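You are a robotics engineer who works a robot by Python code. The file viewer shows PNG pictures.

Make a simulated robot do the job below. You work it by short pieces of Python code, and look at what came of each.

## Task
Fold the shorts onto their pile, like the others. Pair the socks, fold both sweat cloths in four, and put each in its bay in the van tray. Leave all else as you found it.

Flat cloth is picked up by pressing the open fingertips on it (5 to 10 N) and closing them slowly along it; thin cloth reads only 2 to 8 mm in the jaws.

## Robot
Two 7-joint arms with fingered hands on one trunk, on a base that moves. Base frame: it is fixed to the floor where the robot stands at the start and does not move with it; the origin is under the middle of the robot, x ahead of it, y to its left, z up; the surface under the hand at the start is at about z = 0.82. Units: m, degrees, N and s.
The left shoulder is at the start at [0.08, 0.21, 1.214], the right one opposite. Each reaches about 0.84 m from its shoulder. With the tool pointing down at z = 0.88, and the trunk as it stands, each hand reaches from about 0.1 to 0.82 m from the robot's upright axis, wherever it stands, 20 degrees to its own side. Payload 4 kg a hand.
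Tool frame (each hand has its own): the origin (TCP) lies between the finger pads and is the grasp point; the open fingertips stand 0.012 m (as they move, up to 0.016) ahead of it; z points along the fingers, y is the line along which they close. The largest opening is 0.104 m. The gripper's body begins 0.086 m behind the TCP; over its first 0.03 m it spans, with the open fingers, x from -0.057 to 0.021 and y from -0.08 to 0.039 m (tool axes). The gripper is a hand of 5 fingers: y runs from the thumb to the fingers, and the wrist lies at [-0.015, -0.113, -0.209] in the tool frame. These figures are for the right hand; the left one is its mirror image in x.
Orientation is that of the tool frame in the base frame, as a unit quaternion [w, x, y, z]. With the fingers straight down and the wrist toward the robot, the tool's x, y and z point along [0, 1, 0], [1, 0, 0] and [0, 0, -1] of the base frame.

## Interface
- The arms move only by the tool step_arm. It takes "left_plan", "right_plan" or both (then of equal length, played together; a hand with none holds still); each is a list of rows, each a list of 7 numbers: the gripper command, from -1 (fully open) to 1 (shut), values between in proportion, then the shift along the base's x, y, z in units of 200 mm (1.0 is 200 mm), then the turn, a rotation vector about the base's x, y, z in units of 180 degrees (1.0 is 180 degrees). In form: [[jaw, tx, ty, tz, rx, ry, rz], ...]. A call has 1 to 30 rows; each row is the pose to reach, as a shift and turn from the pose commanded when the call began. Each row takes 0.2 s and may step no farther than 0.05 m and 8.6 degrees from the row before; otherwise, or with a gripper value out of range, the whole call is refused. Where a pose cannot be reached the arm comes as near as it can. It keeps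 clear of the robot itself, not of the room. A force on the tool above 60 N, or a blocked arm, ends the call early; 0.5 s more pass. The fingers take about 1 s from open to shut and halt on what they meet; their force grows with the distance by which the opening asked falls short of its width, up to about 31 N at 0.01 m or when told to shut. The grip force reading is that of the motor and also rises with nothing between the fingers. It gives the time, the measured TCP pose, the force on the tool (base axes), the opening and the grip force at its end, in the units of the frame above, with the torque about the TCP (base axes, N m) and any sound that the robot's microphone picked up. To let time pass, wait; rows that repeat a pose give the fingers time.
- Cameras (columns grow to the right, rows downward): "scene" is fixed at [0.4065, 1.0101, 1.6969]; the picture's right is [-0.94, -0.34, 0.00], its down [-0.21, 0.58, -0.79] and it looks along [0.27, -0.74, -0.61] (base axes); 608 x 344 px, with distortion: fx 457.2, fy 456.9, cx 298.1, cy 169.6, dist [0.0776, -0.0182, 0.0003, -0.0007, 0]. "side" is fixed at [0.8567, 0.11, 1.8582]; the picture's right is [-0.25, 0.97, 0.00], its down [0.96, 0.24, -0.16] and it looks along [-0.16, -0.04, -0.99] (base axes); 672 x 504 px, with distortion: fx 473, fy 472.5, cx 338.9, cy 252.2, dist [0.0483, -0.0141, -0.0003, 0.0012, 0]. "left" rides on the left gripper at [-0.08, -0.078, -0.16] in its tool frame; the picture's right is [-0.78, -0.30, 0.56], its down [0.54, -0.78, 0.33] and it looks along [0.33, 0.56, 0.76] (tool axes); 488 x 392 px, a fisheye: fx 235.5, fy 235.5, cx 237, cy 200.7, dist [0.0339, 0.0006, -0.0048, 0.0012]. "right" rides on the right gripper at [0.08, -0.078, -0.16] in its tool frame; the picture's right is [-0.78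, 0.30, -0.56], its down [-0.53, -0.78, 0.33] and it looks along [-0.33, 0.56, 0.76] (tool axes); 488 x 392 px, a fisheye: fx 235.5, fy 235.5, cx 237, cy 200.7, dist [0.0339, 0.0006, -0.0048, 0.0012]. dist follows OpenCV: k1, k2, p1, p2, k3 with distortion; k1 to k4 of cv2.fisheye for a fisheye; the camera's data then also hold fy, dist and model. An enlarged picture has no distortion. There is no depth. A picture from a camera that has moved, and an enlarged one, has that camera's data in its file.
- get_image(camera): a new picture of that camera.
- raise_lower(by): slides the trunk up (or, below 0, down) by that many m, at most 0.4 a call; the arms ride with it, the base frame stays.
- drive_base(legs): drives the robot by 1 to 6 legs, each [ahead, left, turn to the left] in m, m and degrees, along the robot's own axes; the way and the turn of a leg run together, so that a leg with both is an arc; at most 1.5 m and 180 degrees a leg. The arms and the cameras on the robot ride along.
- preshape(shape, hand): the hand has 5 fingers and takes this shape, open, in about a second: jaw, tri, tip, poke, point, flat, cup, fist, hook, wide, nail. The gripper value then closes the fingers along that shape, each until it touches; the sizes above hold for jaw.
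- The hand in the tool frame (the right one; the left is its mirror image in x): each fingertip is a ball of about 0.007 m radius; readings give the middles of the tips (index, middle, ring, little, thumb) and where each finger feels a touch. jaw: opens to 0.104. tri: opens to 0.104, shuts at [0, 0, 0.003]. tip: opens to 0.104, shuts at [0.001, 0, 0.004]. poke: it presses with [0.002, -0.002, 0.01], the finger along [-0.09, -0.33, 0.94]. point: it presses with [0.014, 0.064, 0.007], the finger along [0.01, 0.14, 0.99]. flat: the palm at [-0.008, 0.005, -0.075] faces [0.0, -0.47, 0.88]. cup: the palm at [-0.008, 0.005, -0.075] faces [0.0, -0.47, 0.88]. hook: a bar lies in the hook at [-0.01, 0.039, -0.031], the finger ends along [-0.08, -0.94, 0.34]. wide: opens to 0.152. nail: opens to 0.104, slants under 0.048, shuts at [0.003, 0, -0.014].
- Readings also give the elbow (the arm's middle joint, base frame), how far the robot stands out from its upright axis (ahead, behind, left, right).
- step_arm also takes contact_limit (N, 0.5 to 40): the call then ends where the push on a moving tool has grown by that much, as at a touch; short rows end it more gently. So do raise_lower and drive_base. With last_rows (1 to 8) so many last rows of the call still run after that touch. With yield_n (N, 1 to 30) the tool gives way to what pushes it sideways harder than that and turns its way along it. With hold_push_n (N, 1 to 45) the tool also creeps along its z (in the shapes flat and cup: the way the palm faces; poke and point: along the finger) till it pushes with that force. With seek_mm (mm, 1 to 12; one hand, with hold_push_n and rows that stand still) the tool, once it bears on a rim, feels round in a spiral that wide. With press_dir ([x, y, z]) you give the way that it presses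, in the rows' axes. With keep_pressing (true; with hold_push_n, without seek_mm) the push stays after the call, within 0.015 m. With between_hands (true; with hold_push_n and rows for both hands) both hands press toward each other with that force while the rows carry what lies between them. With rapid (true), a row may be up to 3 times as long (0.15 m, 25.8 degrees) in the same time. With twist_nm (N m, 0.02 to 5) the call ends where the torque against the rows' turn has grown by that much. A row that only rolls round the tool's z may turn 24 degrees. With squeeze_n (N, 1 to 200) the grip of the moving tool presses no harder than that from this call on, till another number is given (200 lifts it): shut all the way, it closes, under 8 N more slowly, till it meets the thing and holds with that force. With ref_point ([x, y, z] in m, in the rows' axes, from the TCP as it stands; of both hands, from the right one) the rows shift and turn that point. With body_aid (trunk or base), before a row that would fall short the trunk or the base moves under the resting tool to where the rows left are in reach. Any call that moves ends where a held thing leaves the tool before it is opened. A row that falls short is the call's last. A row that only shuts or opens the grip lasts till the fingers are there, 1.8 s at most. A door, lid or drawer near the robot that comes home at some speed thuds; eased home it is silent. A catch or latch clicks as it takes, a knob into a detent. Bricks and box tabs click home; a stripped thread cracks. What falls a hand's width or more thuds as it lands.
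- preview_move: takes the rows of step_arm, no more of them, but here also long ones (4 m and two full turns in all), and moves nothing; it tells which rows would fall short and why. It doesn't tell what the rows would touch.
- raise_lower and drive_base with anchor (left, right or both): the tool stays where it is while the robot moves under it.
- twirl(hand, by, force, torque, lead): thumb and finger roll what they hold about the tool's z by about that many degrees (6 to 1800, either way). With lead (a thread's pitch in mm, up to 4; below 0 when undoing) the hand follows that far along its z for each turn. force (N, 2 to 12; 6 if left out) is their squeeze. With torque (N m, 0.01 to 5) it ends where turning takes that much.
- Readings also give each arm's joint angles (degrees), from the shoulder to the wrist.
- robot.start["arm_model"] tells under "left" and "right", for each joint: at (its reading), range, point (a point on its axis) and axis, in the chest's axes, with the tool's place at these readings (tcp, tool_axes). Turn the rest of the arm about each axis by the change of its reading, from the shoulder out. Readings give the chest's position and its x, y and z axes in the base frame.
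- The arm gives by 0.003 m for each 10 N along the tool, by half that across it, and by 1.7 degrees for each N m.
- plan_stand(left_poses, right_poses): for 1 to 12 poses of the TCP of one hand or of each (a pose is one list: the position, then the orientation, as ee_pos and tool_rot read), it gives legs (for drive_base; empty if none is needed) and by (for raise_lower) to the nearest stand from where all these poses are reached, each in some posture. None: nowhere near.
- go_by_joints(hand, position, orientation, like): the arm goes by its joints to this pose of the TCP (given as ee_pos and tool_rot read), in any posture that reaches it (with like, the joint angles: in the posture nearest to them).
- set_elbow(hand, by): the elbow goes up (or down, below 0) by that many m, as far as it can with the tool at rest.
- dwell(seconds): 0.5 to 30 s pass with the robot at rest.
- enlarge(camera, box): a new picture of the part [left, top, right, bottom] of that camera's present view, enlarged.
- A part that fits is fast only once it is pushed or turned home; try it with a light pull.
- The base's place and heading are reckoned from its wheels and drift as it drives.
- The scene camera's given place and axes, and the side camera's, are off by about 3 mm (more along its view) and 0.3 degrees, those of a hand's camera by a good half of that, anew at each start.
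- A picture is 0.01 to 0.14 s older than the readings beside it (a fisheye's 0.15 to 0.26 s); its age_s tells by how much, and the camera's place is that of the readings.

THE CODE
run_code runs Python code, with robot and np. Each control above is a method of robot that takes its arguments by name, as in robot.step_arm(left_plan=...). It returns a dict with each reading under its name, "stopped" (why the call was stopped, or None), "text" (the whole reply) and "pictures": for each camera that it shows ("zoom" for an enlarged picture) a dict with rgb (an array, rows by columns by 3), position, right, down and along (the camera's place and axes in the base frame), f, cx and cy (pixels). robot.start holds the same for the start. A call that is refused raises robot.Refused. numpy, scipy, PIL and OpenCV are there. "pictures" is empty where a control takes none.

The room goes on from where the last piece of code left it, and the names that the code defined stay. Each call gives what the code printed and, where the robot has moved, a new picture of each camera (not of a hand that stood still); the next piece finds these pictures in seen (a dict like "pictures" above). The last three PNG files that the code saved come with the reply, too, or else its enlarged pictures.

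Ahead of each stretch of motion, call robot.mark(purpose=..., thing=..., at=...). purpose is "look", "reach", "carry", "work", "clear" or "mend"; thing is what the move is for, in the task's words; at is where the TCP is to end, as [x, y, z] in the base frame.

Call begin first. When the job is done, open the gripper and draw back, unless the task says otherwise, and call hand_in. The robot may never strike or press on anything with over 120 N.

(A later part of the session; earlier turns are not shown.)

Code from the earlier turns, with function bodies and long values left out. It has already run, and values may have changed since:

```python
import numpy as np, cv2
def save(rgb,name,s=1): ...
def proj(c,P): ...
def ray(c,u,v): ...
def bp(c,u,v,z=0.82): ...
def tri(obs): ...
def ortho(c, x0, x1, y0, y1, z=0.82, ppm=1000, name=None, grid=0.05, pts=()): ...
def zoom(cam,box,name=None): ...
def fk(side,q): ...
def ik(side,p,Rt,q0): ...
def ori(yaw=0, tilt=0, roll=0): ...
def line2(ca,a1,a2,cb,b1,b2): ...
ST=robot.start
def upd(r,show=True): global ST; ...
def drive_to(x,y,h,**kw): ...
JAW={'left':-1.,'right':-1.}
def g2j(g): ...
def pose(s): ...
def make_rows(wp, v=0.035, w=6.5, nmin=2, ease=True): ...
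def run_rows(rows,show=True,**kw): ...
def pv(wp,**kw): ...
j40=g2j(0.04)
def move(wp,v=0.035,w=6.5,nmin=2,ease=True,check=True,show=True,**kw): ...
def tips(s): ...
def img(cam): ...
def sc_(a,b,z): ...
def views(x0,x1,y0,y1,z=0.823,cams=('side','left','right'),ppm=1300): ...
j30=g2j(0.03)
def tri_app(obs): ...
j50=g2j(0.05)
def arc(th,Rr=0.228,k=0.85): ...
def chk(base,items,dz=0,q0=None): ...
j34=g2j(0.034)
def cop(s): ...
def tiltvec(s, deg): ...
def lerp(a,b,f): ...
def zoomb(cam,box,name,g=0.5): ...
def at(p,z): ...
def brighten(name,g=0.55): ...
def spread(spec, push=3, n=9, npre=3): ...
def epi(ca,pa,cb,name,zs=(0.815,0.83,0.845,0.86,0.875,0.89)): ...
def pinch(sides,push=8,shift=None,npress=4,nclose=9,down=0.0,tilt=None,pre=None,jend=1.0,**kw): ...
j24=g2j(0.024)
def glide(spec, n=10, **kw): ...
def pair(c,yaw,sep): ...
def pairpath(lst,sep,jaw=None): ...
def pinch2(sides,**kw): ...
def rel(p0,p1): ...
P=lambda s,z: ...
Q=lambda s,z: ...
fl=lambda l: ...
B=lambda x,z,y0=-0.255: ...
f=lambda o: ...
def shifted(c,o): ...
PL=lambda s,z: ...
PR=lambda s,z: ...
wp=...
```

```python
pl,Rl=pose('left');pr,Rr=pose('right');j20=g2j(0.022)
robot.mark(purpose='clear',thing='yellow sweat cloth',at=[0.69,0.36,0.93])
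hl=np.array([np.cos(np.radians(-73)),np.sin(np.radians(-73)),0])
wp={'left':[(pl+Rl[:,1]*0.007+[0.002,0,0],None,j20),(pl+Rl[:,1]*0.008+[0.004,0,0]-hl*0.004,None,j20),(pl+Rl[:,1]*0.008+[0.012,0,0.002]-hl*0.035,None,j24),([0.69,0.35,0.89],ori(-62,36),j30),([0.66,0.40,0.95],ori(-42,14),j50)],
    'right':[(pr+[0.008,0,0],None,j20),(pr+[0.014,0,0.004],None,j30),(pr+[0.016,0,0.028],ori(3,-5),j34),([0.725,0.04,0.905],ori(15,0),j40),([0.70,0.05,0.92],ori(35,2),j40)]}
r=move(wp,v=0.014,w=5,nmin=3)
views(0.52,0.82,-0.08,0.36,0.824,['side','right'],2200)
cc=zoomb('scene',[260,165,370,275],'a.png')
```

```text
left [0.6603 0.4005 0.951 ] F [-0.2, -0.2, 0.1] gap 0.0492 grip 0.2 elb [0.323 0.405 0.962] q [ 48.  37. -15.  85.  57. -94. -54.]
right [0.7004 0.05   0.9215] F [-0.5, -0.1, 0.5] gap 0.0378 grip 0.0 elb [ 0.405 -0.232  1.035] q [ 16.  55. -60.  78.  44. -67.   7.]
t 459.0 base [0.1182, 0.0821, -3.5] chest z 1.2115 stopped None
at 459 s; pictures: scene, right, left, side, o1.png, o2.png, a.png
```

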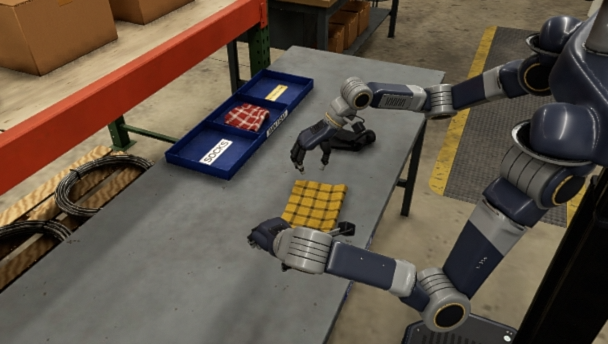

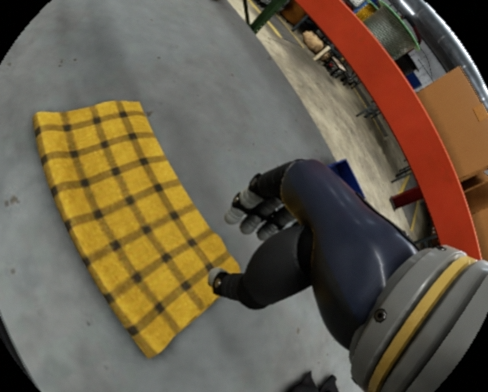

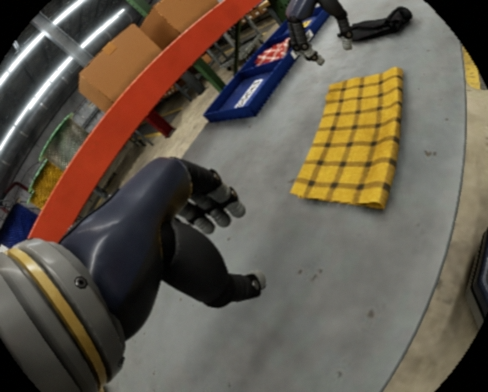

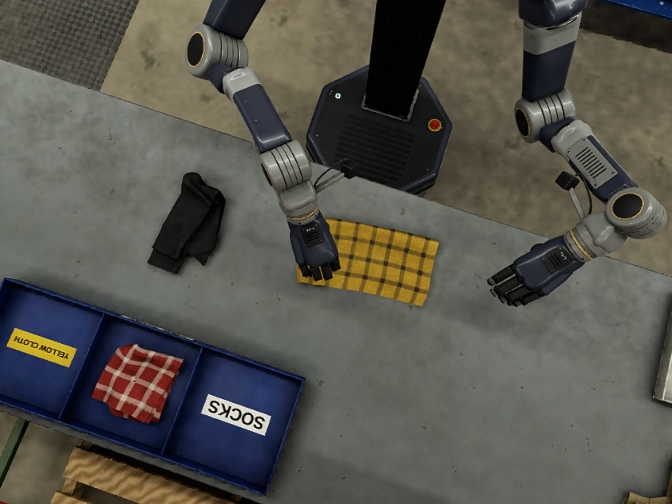

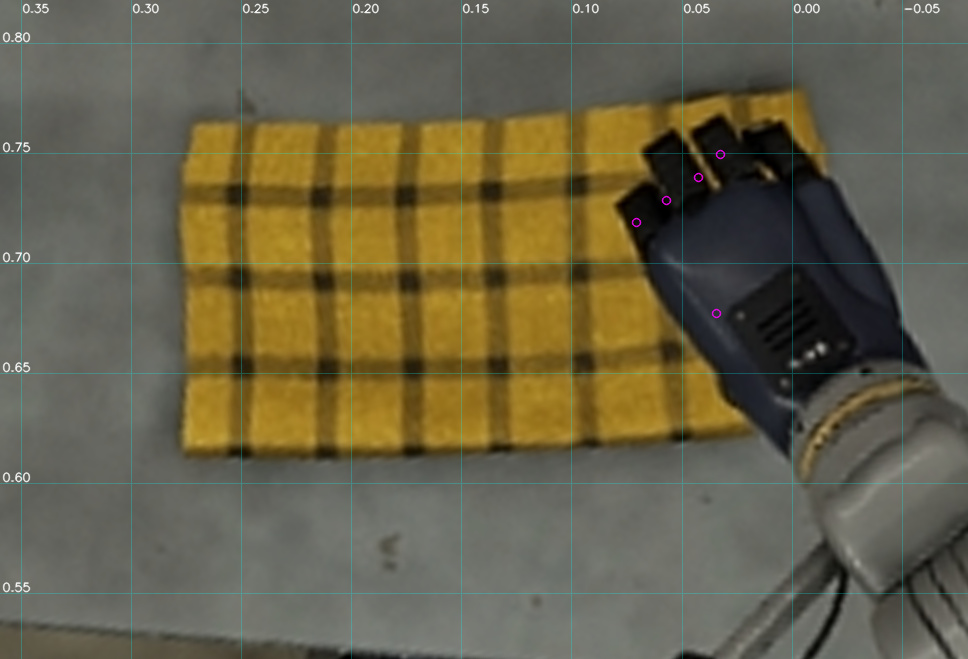

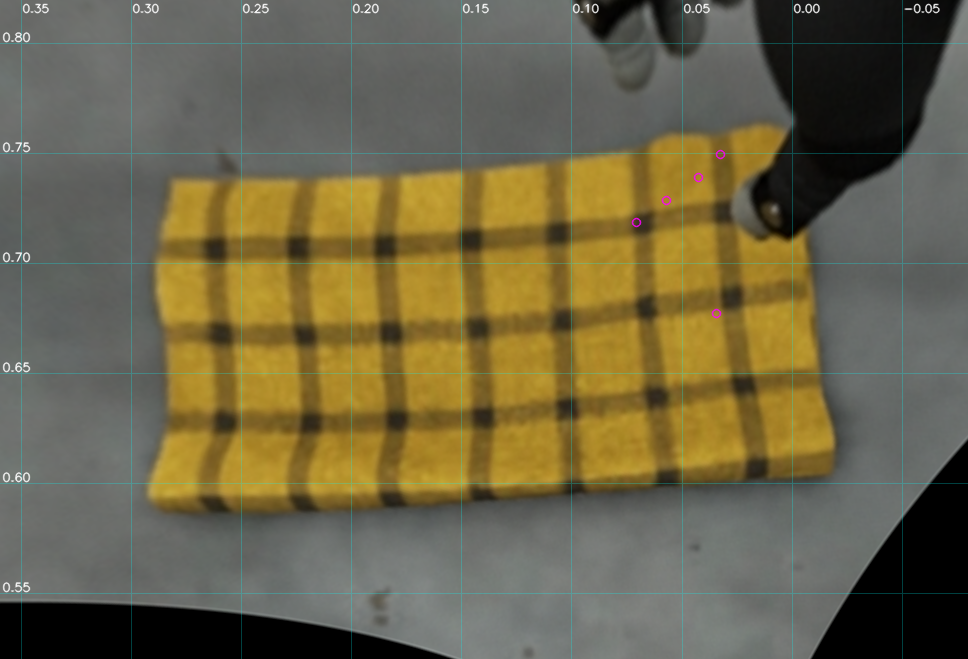

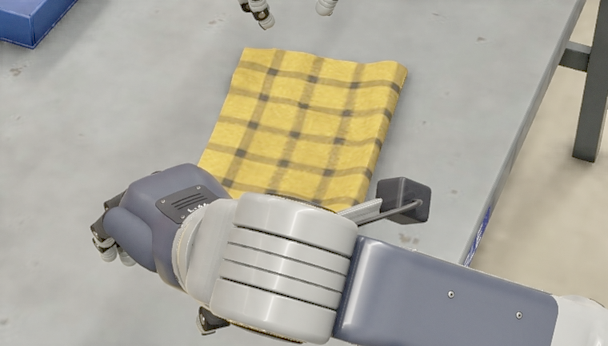

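```python
robot.mark(purpose='reach',thing='yellow sweat cloth',at=[0.668,0.137,0.843])
r=move({'right':[([0.682,0.10,0.90],ori(68,2),j40),([0.67,0.132,0.868],ori(88,2),j40),([0.668,0.137,0.843],ori(92,2),j40)]},v=0.016,w=6)
print(tips('right'))
views(0.55,0.80,-0.03,0.31,0.825,['right','left'],2800)
zoomb('left',[280,165,400,220],'a.png')
```

```text
left [0.6604 0.4005 0.9506] F [0.2, 0.2, 0.2] gap 0.0492 grip 0.1 elb [0.326 0.401 0.96 ] q [ 48.  37. -15.  85.  57. -95. -54.]
right [0.6678 0.1371 0.843 ] F [0.0, 0.5, -0.6] gap 0.0378 grip 0.1 elb [ 0.438 -0.158  1.049] q [ -2.  60. -56.  43.  81. -69. -67.]
t 461.9 base [0.1182, 0.0821, -3.5] chest z 1.2107 stopped None
[[0.66095726 0.16384209 0.84005081]
 [0.67764508 0.16450863 0.8400998 ]
 [0.69562065 0.16526367 0.84425657]
 [0.70981477 0.16810302 0.85708837]
 [0.6682852  0.10929984 0.83979758]]
at 462 s; pictures: scene, right, side, o1.png, o2.png, a.png
```

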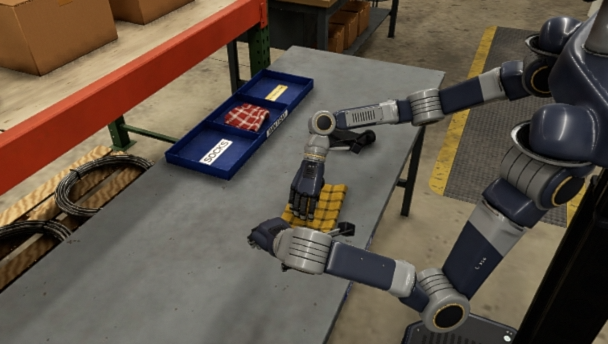

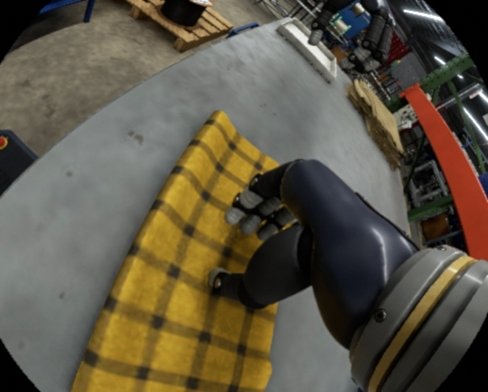

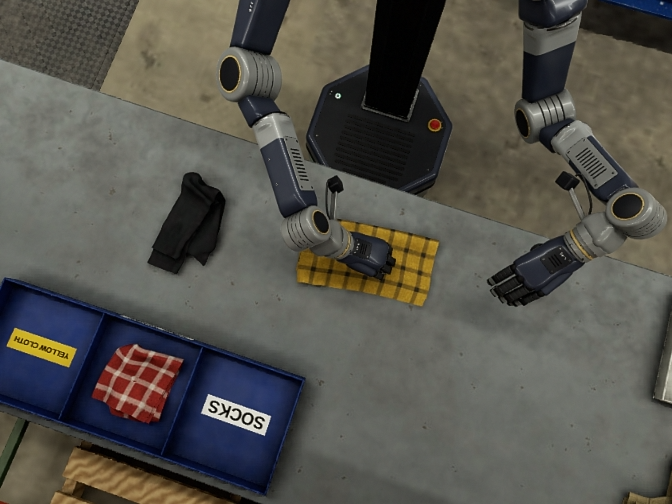

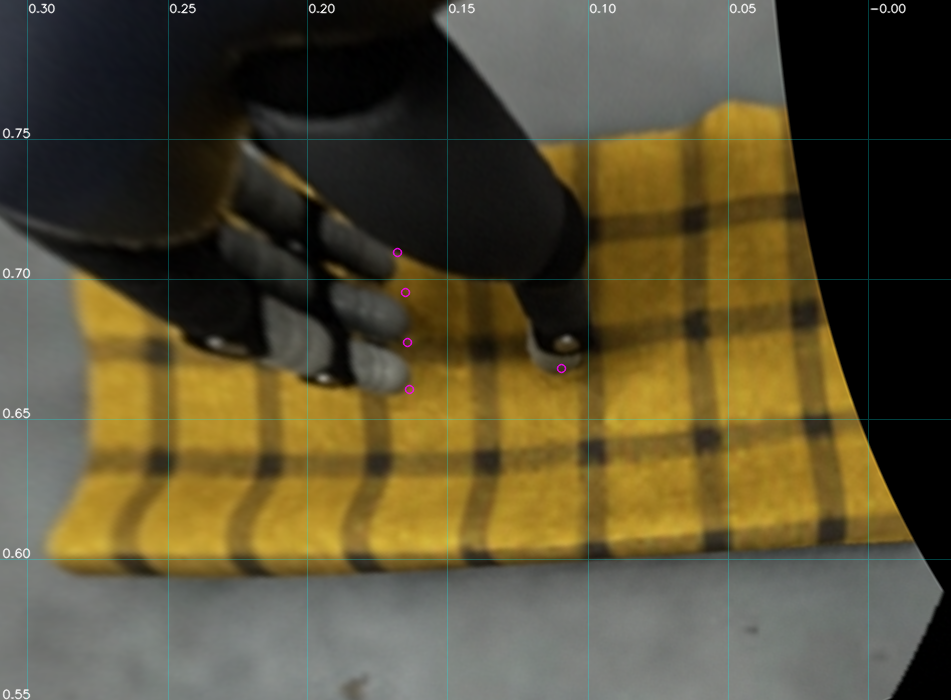

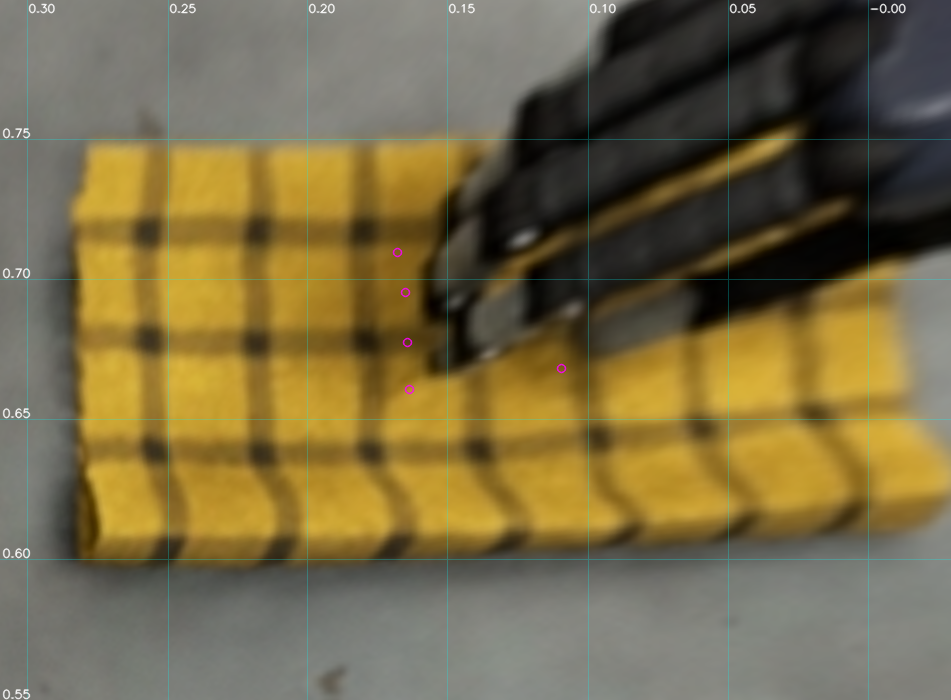

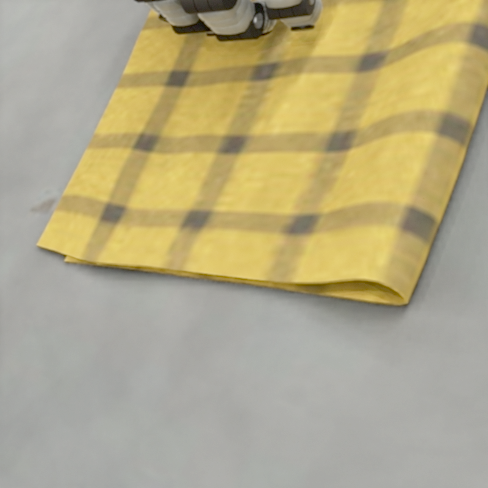

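```python
robot.mark(purpose='work',thing='yellow sweat cloth',at=[0.668,0.132,0.832])
r=pinch(['right'],push=9,down=0.006,npress=4,nclose=7,jend=float(g2j(0.013)),squeeze_n=15,pre={'right':[0.0,-0.006,0]},tilt={'right':0.7})
print(tips('right'),r['right_moment'])
views(0.55,0.80,-0.03,0.31,0.825,['side','left'],2800)
zoom('right',[130,150,290,330],'b.png')
```

```text
left [0.66   0.4005 0.9509] F [0.2, 0.4, 0.0] gap 0.0492 grip 0.1 elb [0.326 0.401 0.96 ] q [ 48.  37. -15.  85.  57. -95. -54.]
right [0.6681 0.1342 0.8311] F [0.8, 0.4, 10.0] gap 0.013 grip 7.2 elb [ 0.433 -0.156  1.043] q [ -2.  58. -55.  40.  82. -68. -70.]
t 465.8 base [0.1182, 0.0821, -3.5] chest z 1.21 stopped None
[[0.6616048  0.14455314 0.82923593]
 [0.67894656 0.14690119 0.82992872]
 [0.69520618 0.1450646  0.83137501]
 [0.71068079 0.14668172 0.84334962]
 [0.66761506 0.13008616 0.83095442]] [0.1, 0.05, -0.02]
at 466 s; pictures: scene, right, side, o1.png, o2.png, b.png
```

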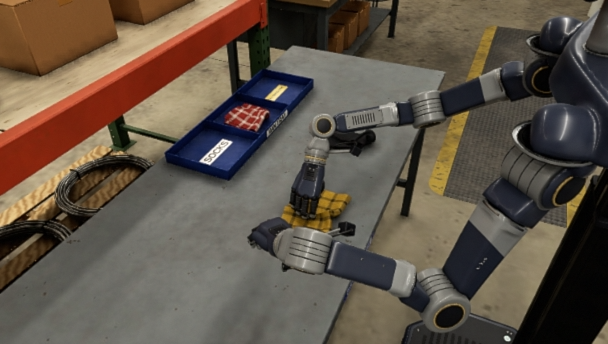

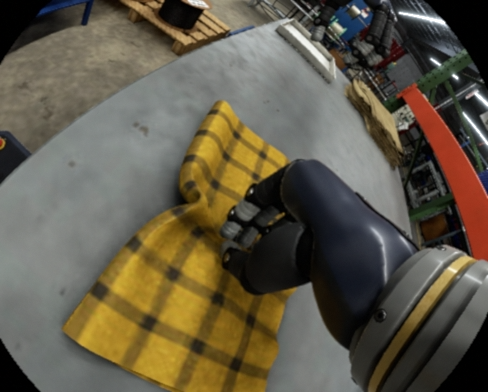

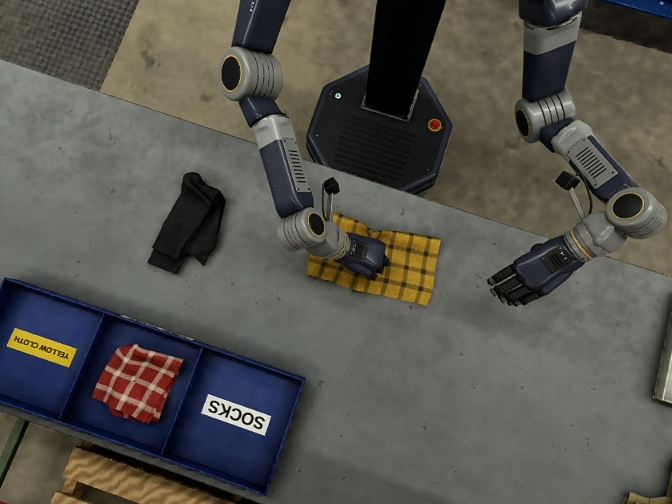

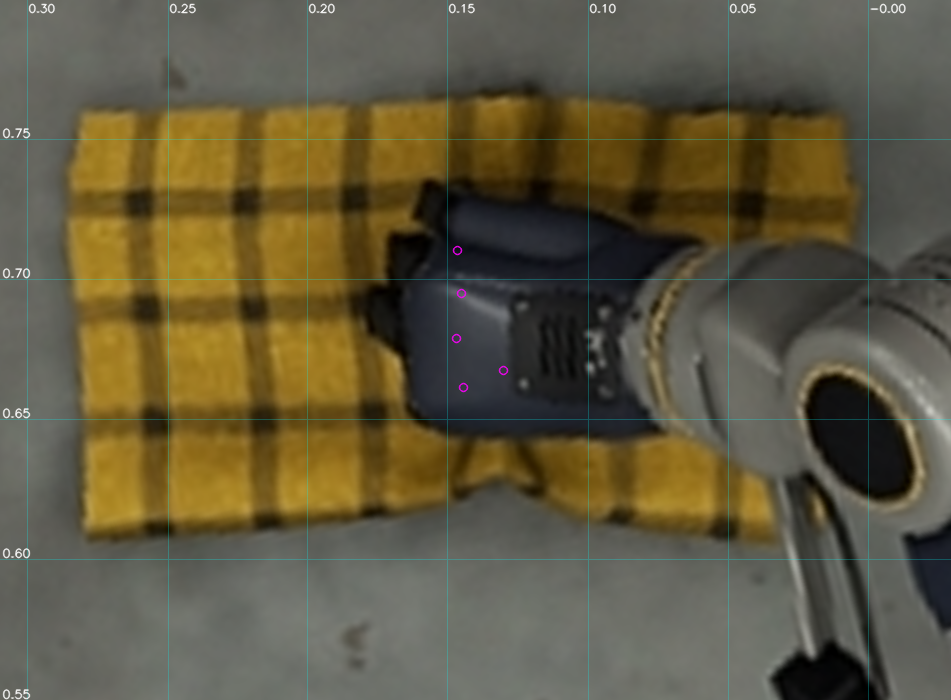

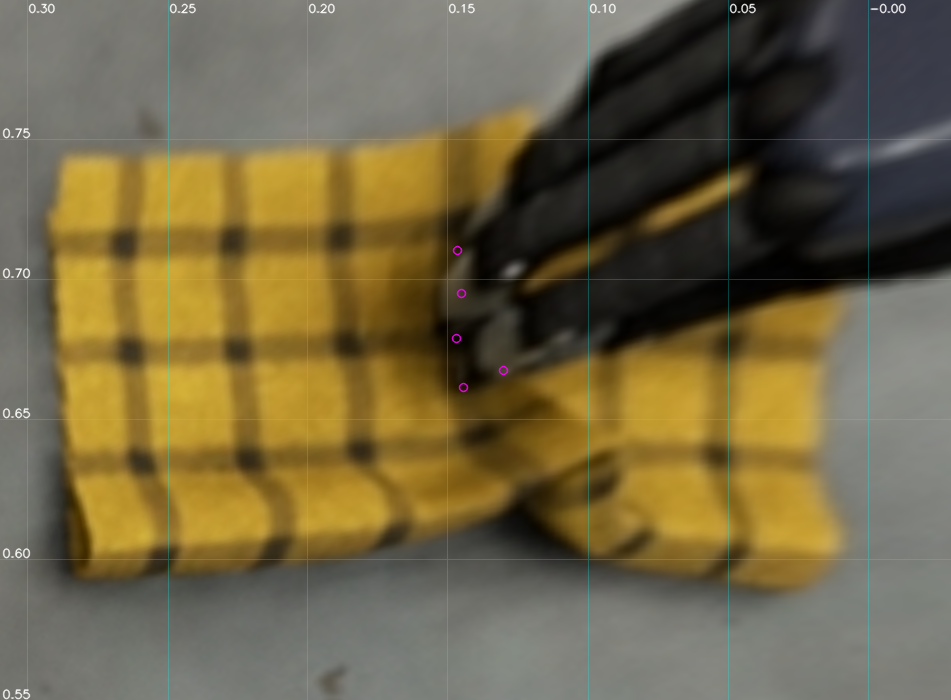

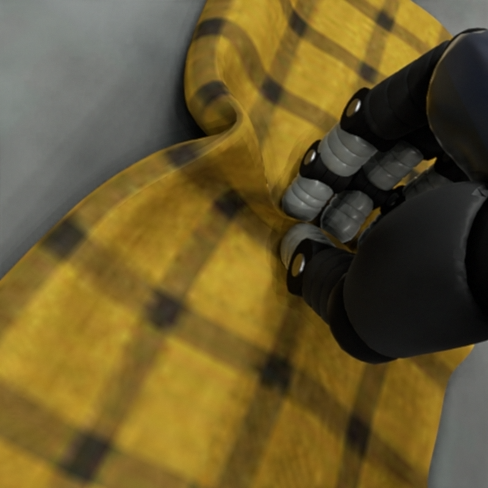

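```python
p0=pose('right')[0]
robot.mark(purpose='mend',thing='yellow sweat cloth',at=[0.668,0.156,0.84])
r=move({'right':[(p0+[0,0.003,0.010],ori(92,2),g2j(0.02)),(p0+[0,0.021,0.012],ori(92,0.3),j40)]},v=0.008,nmin=3)
print(tips('right'))
views(0.55,0.80,-0.03,0.31,0.825,['side','right'],2800)
zoom('right',[130,150,290,330],'b.png')
```

```text
left [0.6599 0.4006 0.9507] F [-0.1, 0.2, -0.3] gap 0.0492 grip 0.0 elb [0.325 0.405 0.958] q [ 48.  37. -15.  85.  57. -95. -54.]
right [0.6686 0.1543 0.8353] F [1.0, -0.2, 0.0] gap 0.0386 grip 0.0 elb [ 0.444 -0.138  1.058] q [ -6.  61. -56.  38.  80. -68. -66.]
t 467.4 base [0.1182, 0.0821, -3.5] chest z 1.2104 stopped None
[[0.66119631 0.18034285 0.83177078]
 [0.67916069 0.18154681 0.83049344]
 [0.69566031 0.1824376  0.83542387]
 [0.71182763 0.18505661 0.84684527]
 [0.66900052 0.12737659 0.83176167]]
at 467 s; pictures: scene, right, side, o1.png, o2.png, b.png
```

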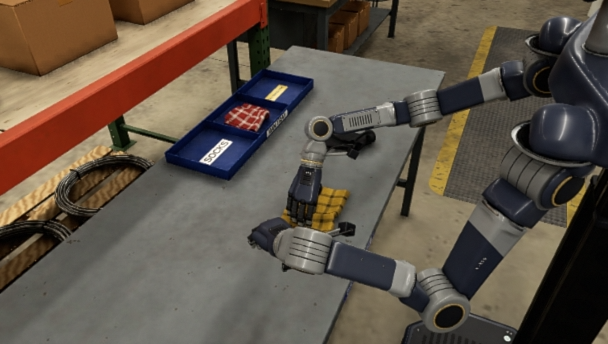

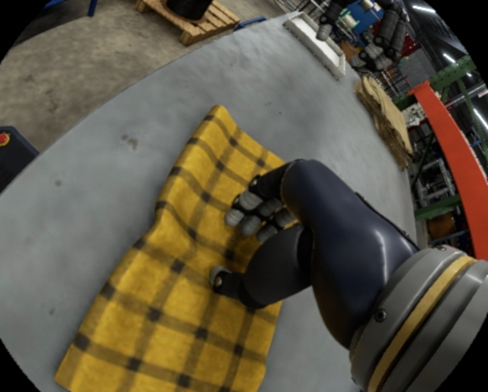

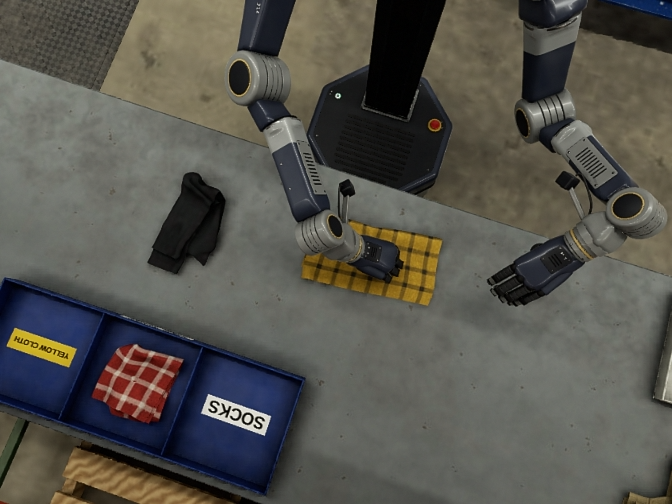

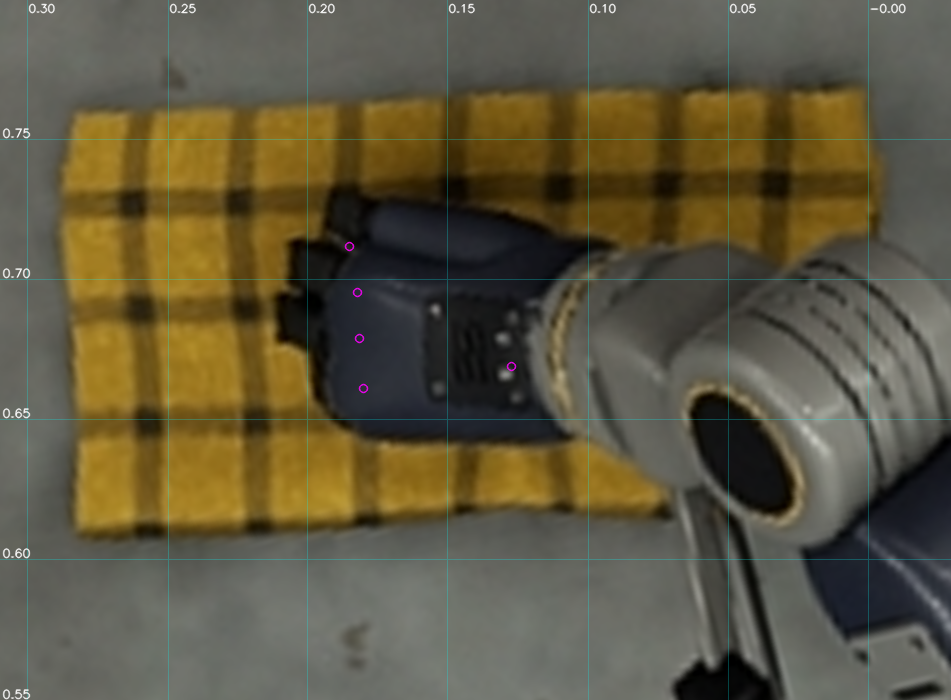

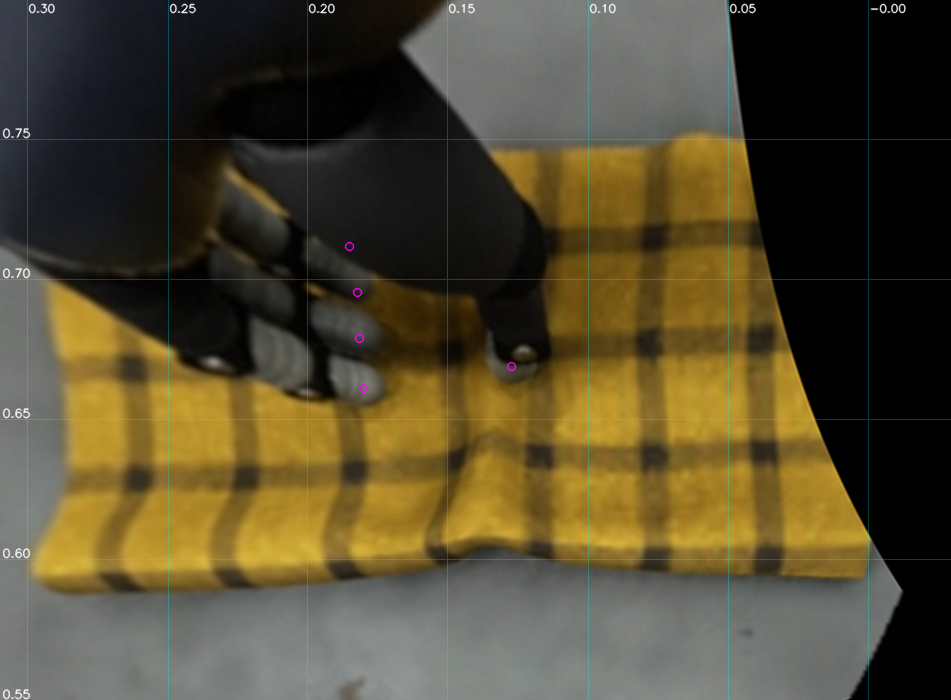

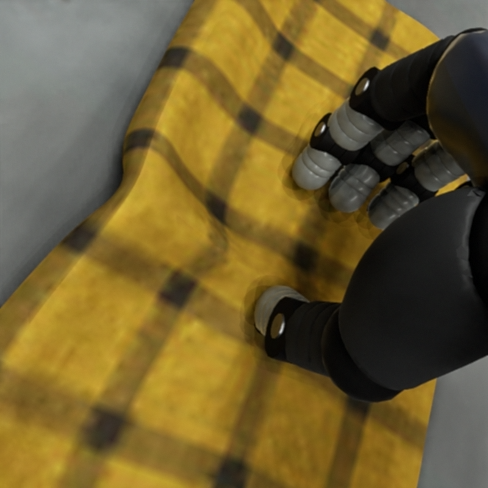

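```python
print(pose('right'), pose('left'))
print(tips('right'))
```

```text
(array([0.6686, 0.1543, 0.8353]), array([[-0.99941418, -0.03400173, -0.00389682],
       [-0.03397774,  0.99940418, -0.00606617],
       [ 0.00410076, -0.00593021, -0.99997401]])) (array([0.6599, 0.4006, 0.9507]), array([[ 0.66715832,  0.72276359,  0.18031241],
       [ 0.74491091, -0.64642296, -0.16506088],
       [-0.00274192,  0.24443842, -0.96966094]]))
[[0.66119631 0.18034285 0.83177078]
 [0.67916069 0.18154681 0.83049344]
 [0.69566031 0.1824376  0.83542387]
 [0.71182763 0.18505661 0.84684527]
 [0.66900052 0.12737659 0.83176167]]
at 467 s; pictures: none, as the robot has not moved
```

```python
V=views(0.55,0.80,-0.03,0.33,z=0.823,cams=('side','left','right'),ppm=2000)
```

```text
at 467 s; pictures: o1.png, o2.png, o3.png
```

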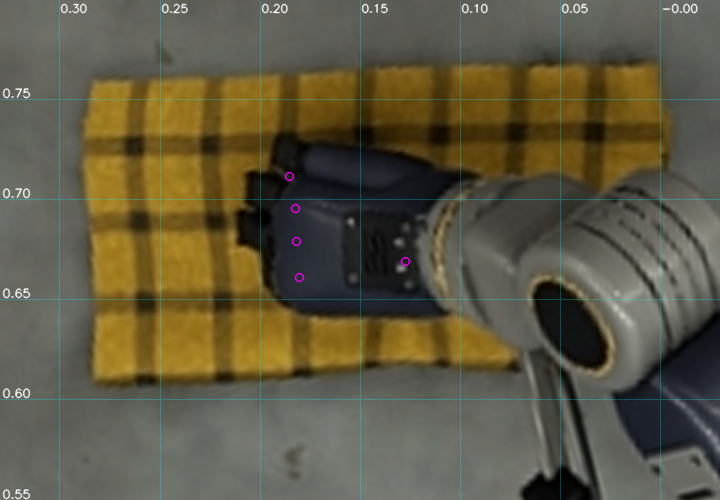

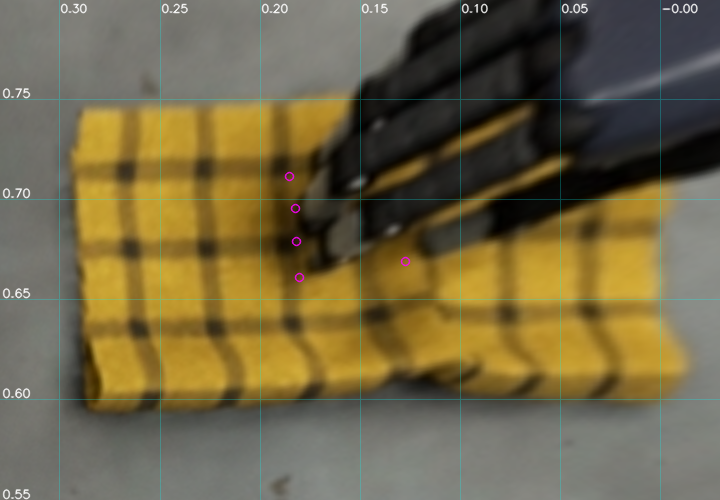

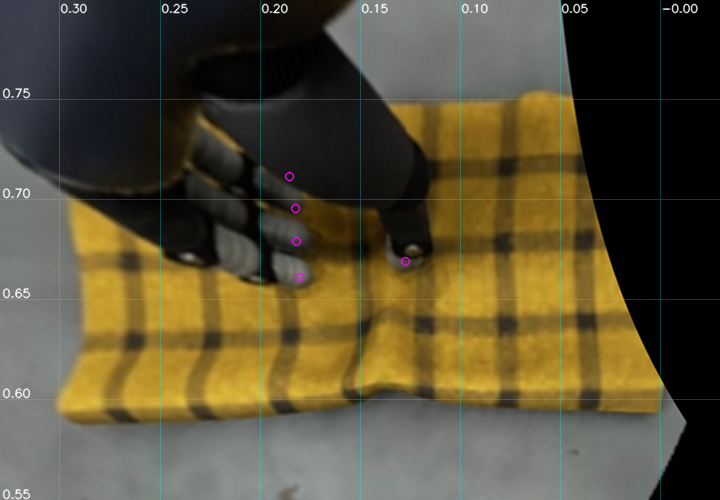

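```python
p,R=pose('right')
robot.mark(purpose='work',thing='yellow sweat cloth',at=[0.669,0.147,0.83])
j=JAW['right']
run_rows({'right_plan':fl([[j,0,-0.002/0.2,0.003/0.2,0,0,0],[j,0,-0.007/0.2,0.002/0.2,0,0,0]])},show=False)
r=pinch(['right'],push=9,down=0.005,npress=4,nclose=7,jend=float(g2j(0.013)),squeeze_n=15)
print(tips('right'))
V=views(0.55,0.80,-0.03,0.33,z=0.823,cams=('side','left','right'),ppm=2000)
```

```text
left [0.659  0.3994 0.9504] F [0.8, 0.0, 0.0] gap 0.0492 grip 0.1 elb [0.325 0.408 0.959] q [ 48.  37. -15.  85.  57. -95. -54.]
right [0.6673 0.1473 0.8317] F [-1.8, -0.7, 8.9] gap 0.0165 grip 12.4 elb [ 0.442 -0.14   1.052] q [ -6.  60. -55.  38.  80. -68. -68.]
t 471.5 base [0.1182, 0.0821, -3.5] chest z 1.2106 stopped None
[[0.66145066 0.15959751 0.83021125]
 [0.67784177 0.16288955 0.82967836]
 [0.69536062 0.16001809 0.83174344]
 [0.7102769  0.16325658 0.84331352]
 [0.66680156 0.14458023 0.8337011 ]]
at 471 s; pictures: scene, right, side, o1.png, o2.png, o3.png
```

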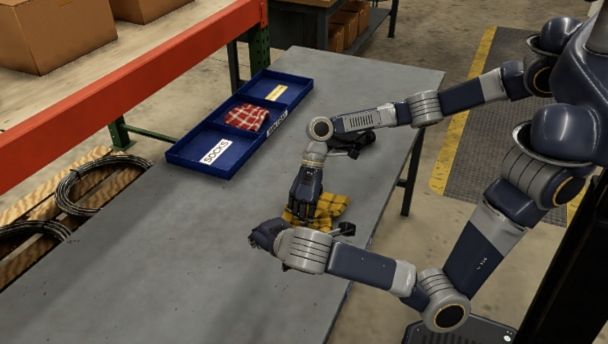

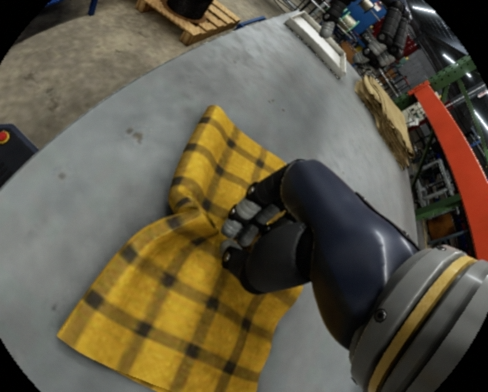

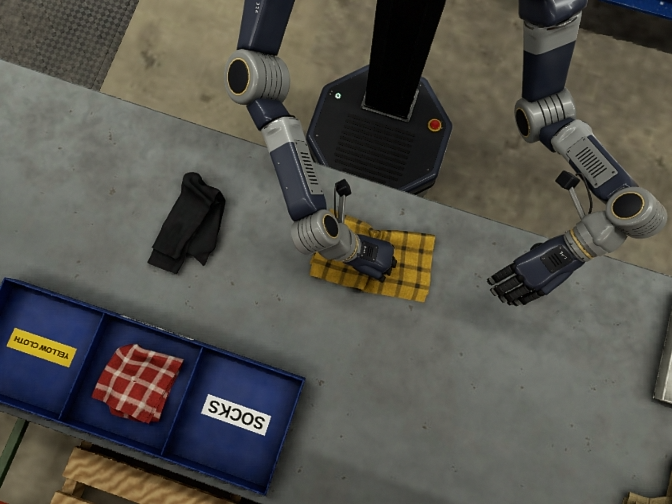

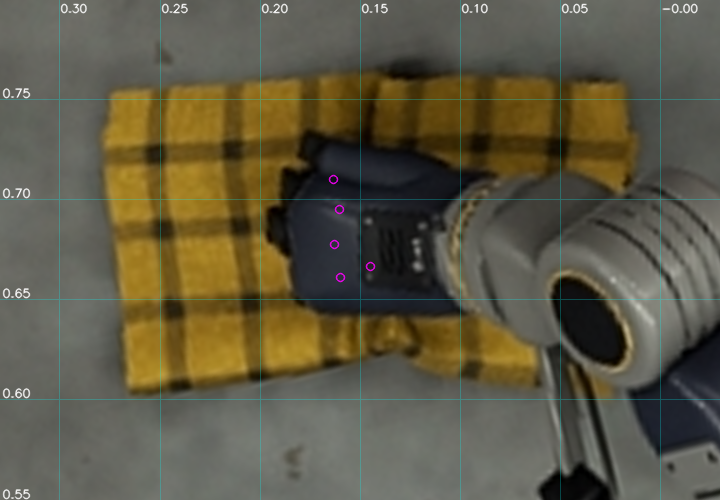

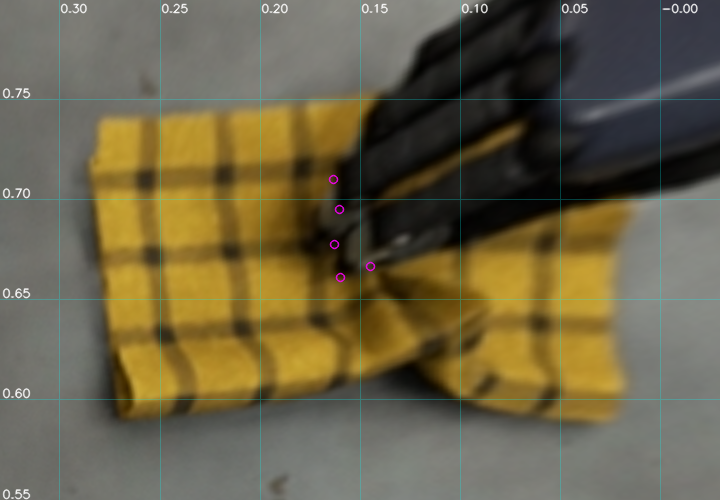

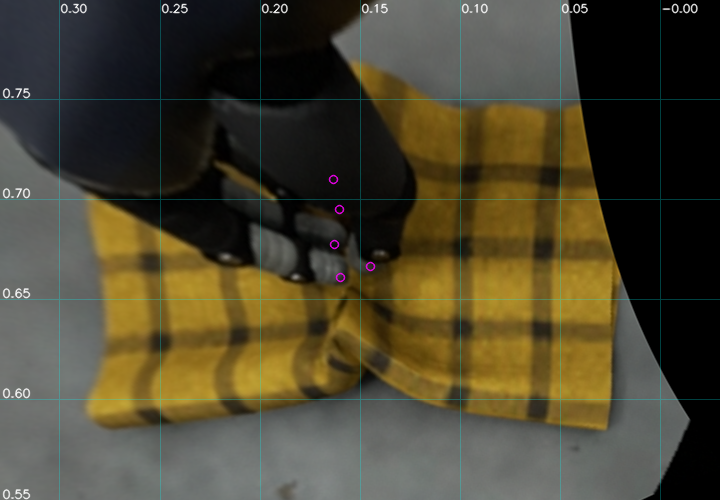

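```python
z1=zoom('right',[160,160,290,270],'z1.png')
c=img('left');uv=proj(c,[[0.668,0.152,0.832]])[0];print(uv)
z2=zoom('left',[int(uv[0]-55),int(uv[1]-45),int(uv[0]+55),int(uv[1]+45)],'z2.png')
c=img('scene');uv=proj(c,[[0.668,0.152,0.832]])[0];print(uv)
z3=zoom('scene',[int(uv[0]-50),int(uv[1]-35),int(uv[0]+50),int(uv[1]+30)],'z3.png')
print({k:v for k,v in ST.items() if 'right' in k and ('touch' in k or 'open' in k or 'grip' in k)})
```

```text
[358.0588152  127.32980225]
[315.32406017 218.87595861]
{}
at 471 s; pictures: z1.png, z2.png, z3.png
```

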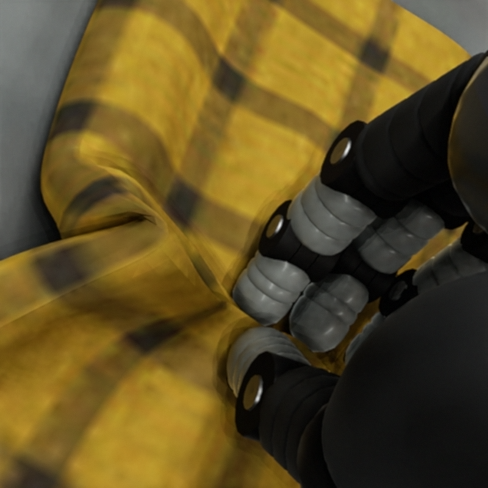

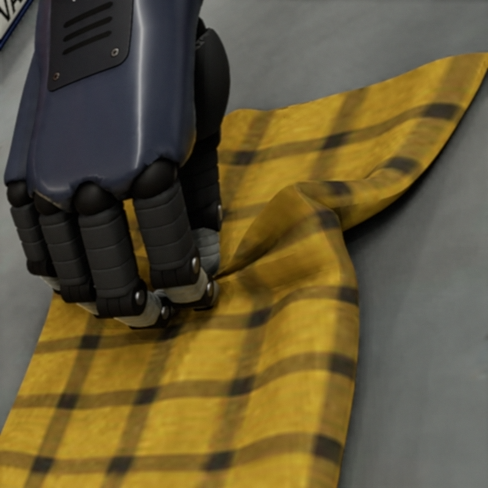

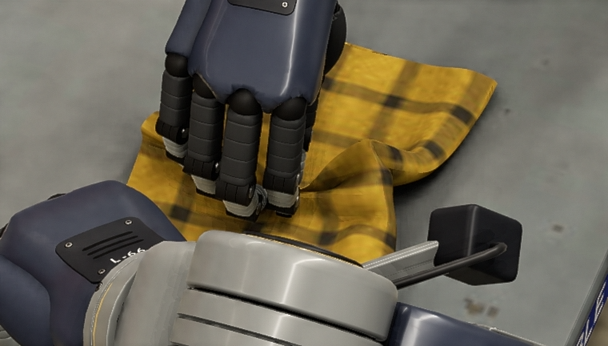

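```python
robot.mark(purpose='mend',thing='yellow sweat cloth',at=[0.667,0.147,0.85])
j=JAW['right'];jo=float(g2j(0.05))
run_rows({'right_plan':fl([[j,0,0,0.008/0.2,0,0,0],[j,0,0,0.016/0.2,0,0,0],[(j+jo)/2,0,0,0.02/0.2,0,0,0],[jo,0,0,0.02/0.2,0,0,0]])})
print(tips('right'))
z1=zoom('right',[130,140,310,290],'z1.png')
z2=zoom('left',[290,70,430,180],'z2.png')
c=img('side');ortho(c,0.55,0.80,-0.03,0.33,z=0.823,name='o1.png',ppm=2000,pts=tips('right'))
```

```text
left [0.6595 0.3996 0.9501] F [-0.4, -0.4, -0.1] gap 0.0492 grip 0.1 elb [0.323 0.404 0.958] q [ 48.  37. -15.  85.  57. -95. -54.]
right [0.6676 0.1464 0.8452] F [-0.1, 0.3, -0.9] gap 0.0496 grip 0.0 elb [ 0.442 -0.144  1.056] q [ -5.  61. -55.  41.  79. -70. -65.]
t 473.0 base [0.1182, 0.0821, -3.5] chest z 1.2103 stopped None
[[0.66010759 0.17912359 0.84041662]
 [0.67784592 0.17835959 0.84008768]
 [0.69480094 0.18020005 0.8449446 ]
 [0.70842021 0.18336066 0.8564    ]
 [0.66885346 0.11420754 0.84249182]]
at 473 s; pictures: scene, right, side, z1.png, z2.png, o1.png
```

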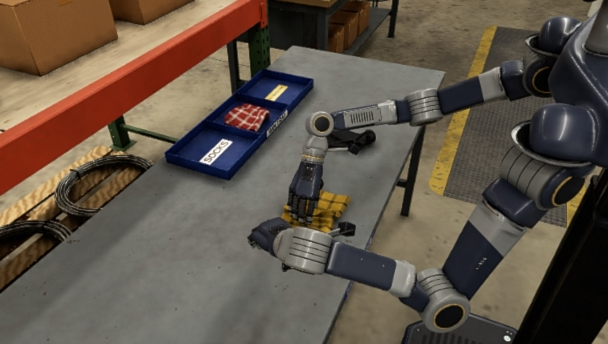

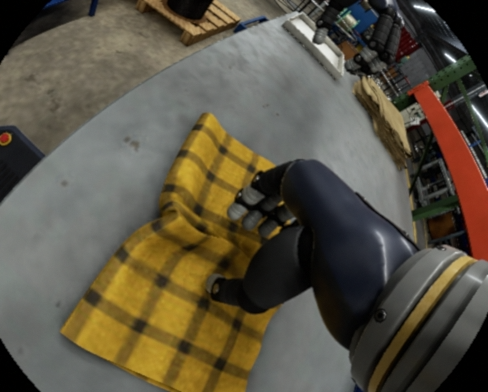

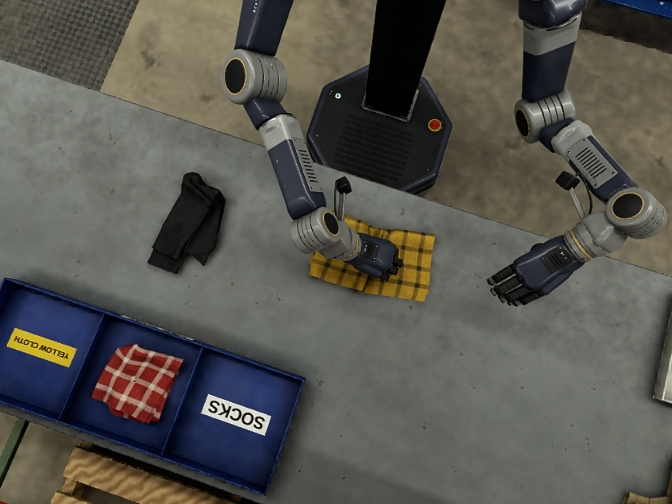

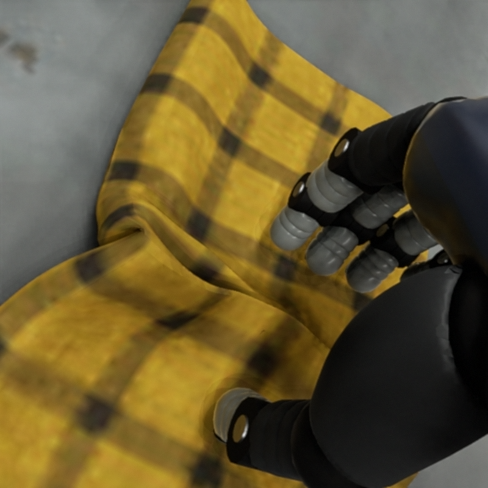

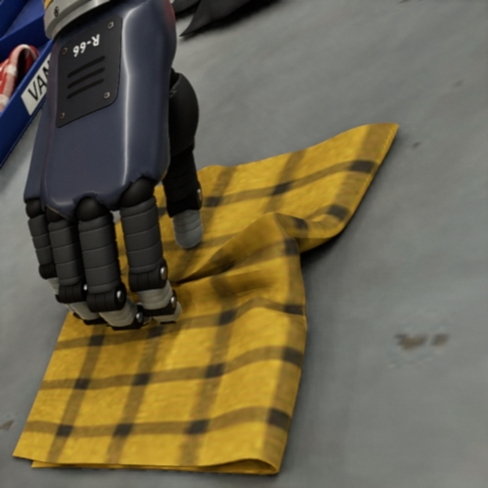

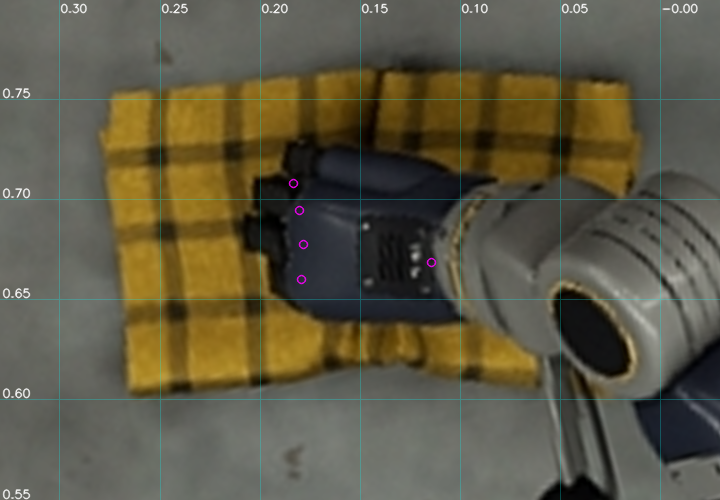

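```python
robot.mark(purpose='work',thing='yellow sweat cloth',at=[0.668,0.147,0.83])
r=pinch(['right'],push=8,down=0.014,npress=4,nclose=7,jend=float(g2j(0.02)),squeeze_n=15)
print(tips('right'))
z1=zoom('right',[130,140,310,290],'z1.png')
z2=zoom('left',[290,70,430,180],'z2.png')
c=img('side');ortho(c,0.55,0.80,-0.03,0.33,z=0.823,name='o1.png',ppm=2000,pts=tips('right'))
```

```text
left [0.659  0.3997 0.9504] F [-0.3, 0.7, -0.3] gap 0.0492 grip 0.0 elb [0.325 0.407 0.959] q [ 48.  37. -15.  85.  57. -95. -54.]
right [0.6678 0.1477 0.8316] F [0.6, 0.9, 8.5] gap 0.0166 grip 3.0 elb [ 0.437 -0.138  1.049] q [ -6.  60. -54.  38.  79. -68. -67.]
t 476.3 base [0.1182, 0.0821, -3.5] chest z 1.21 stopped None
[[0.66069929 0.15937096 0.82882357]
 [0.67867326 0.16338481 0.82853098]
 [0.69553842 0.16175153 0.83132715]
 [0.71025554 0.16442731 0.84433203]
 [0.66693513 0.14076861 0.83058617]]
at 477 s; pictures: scene, right, side, z1.png, z2.png, o1.png
```

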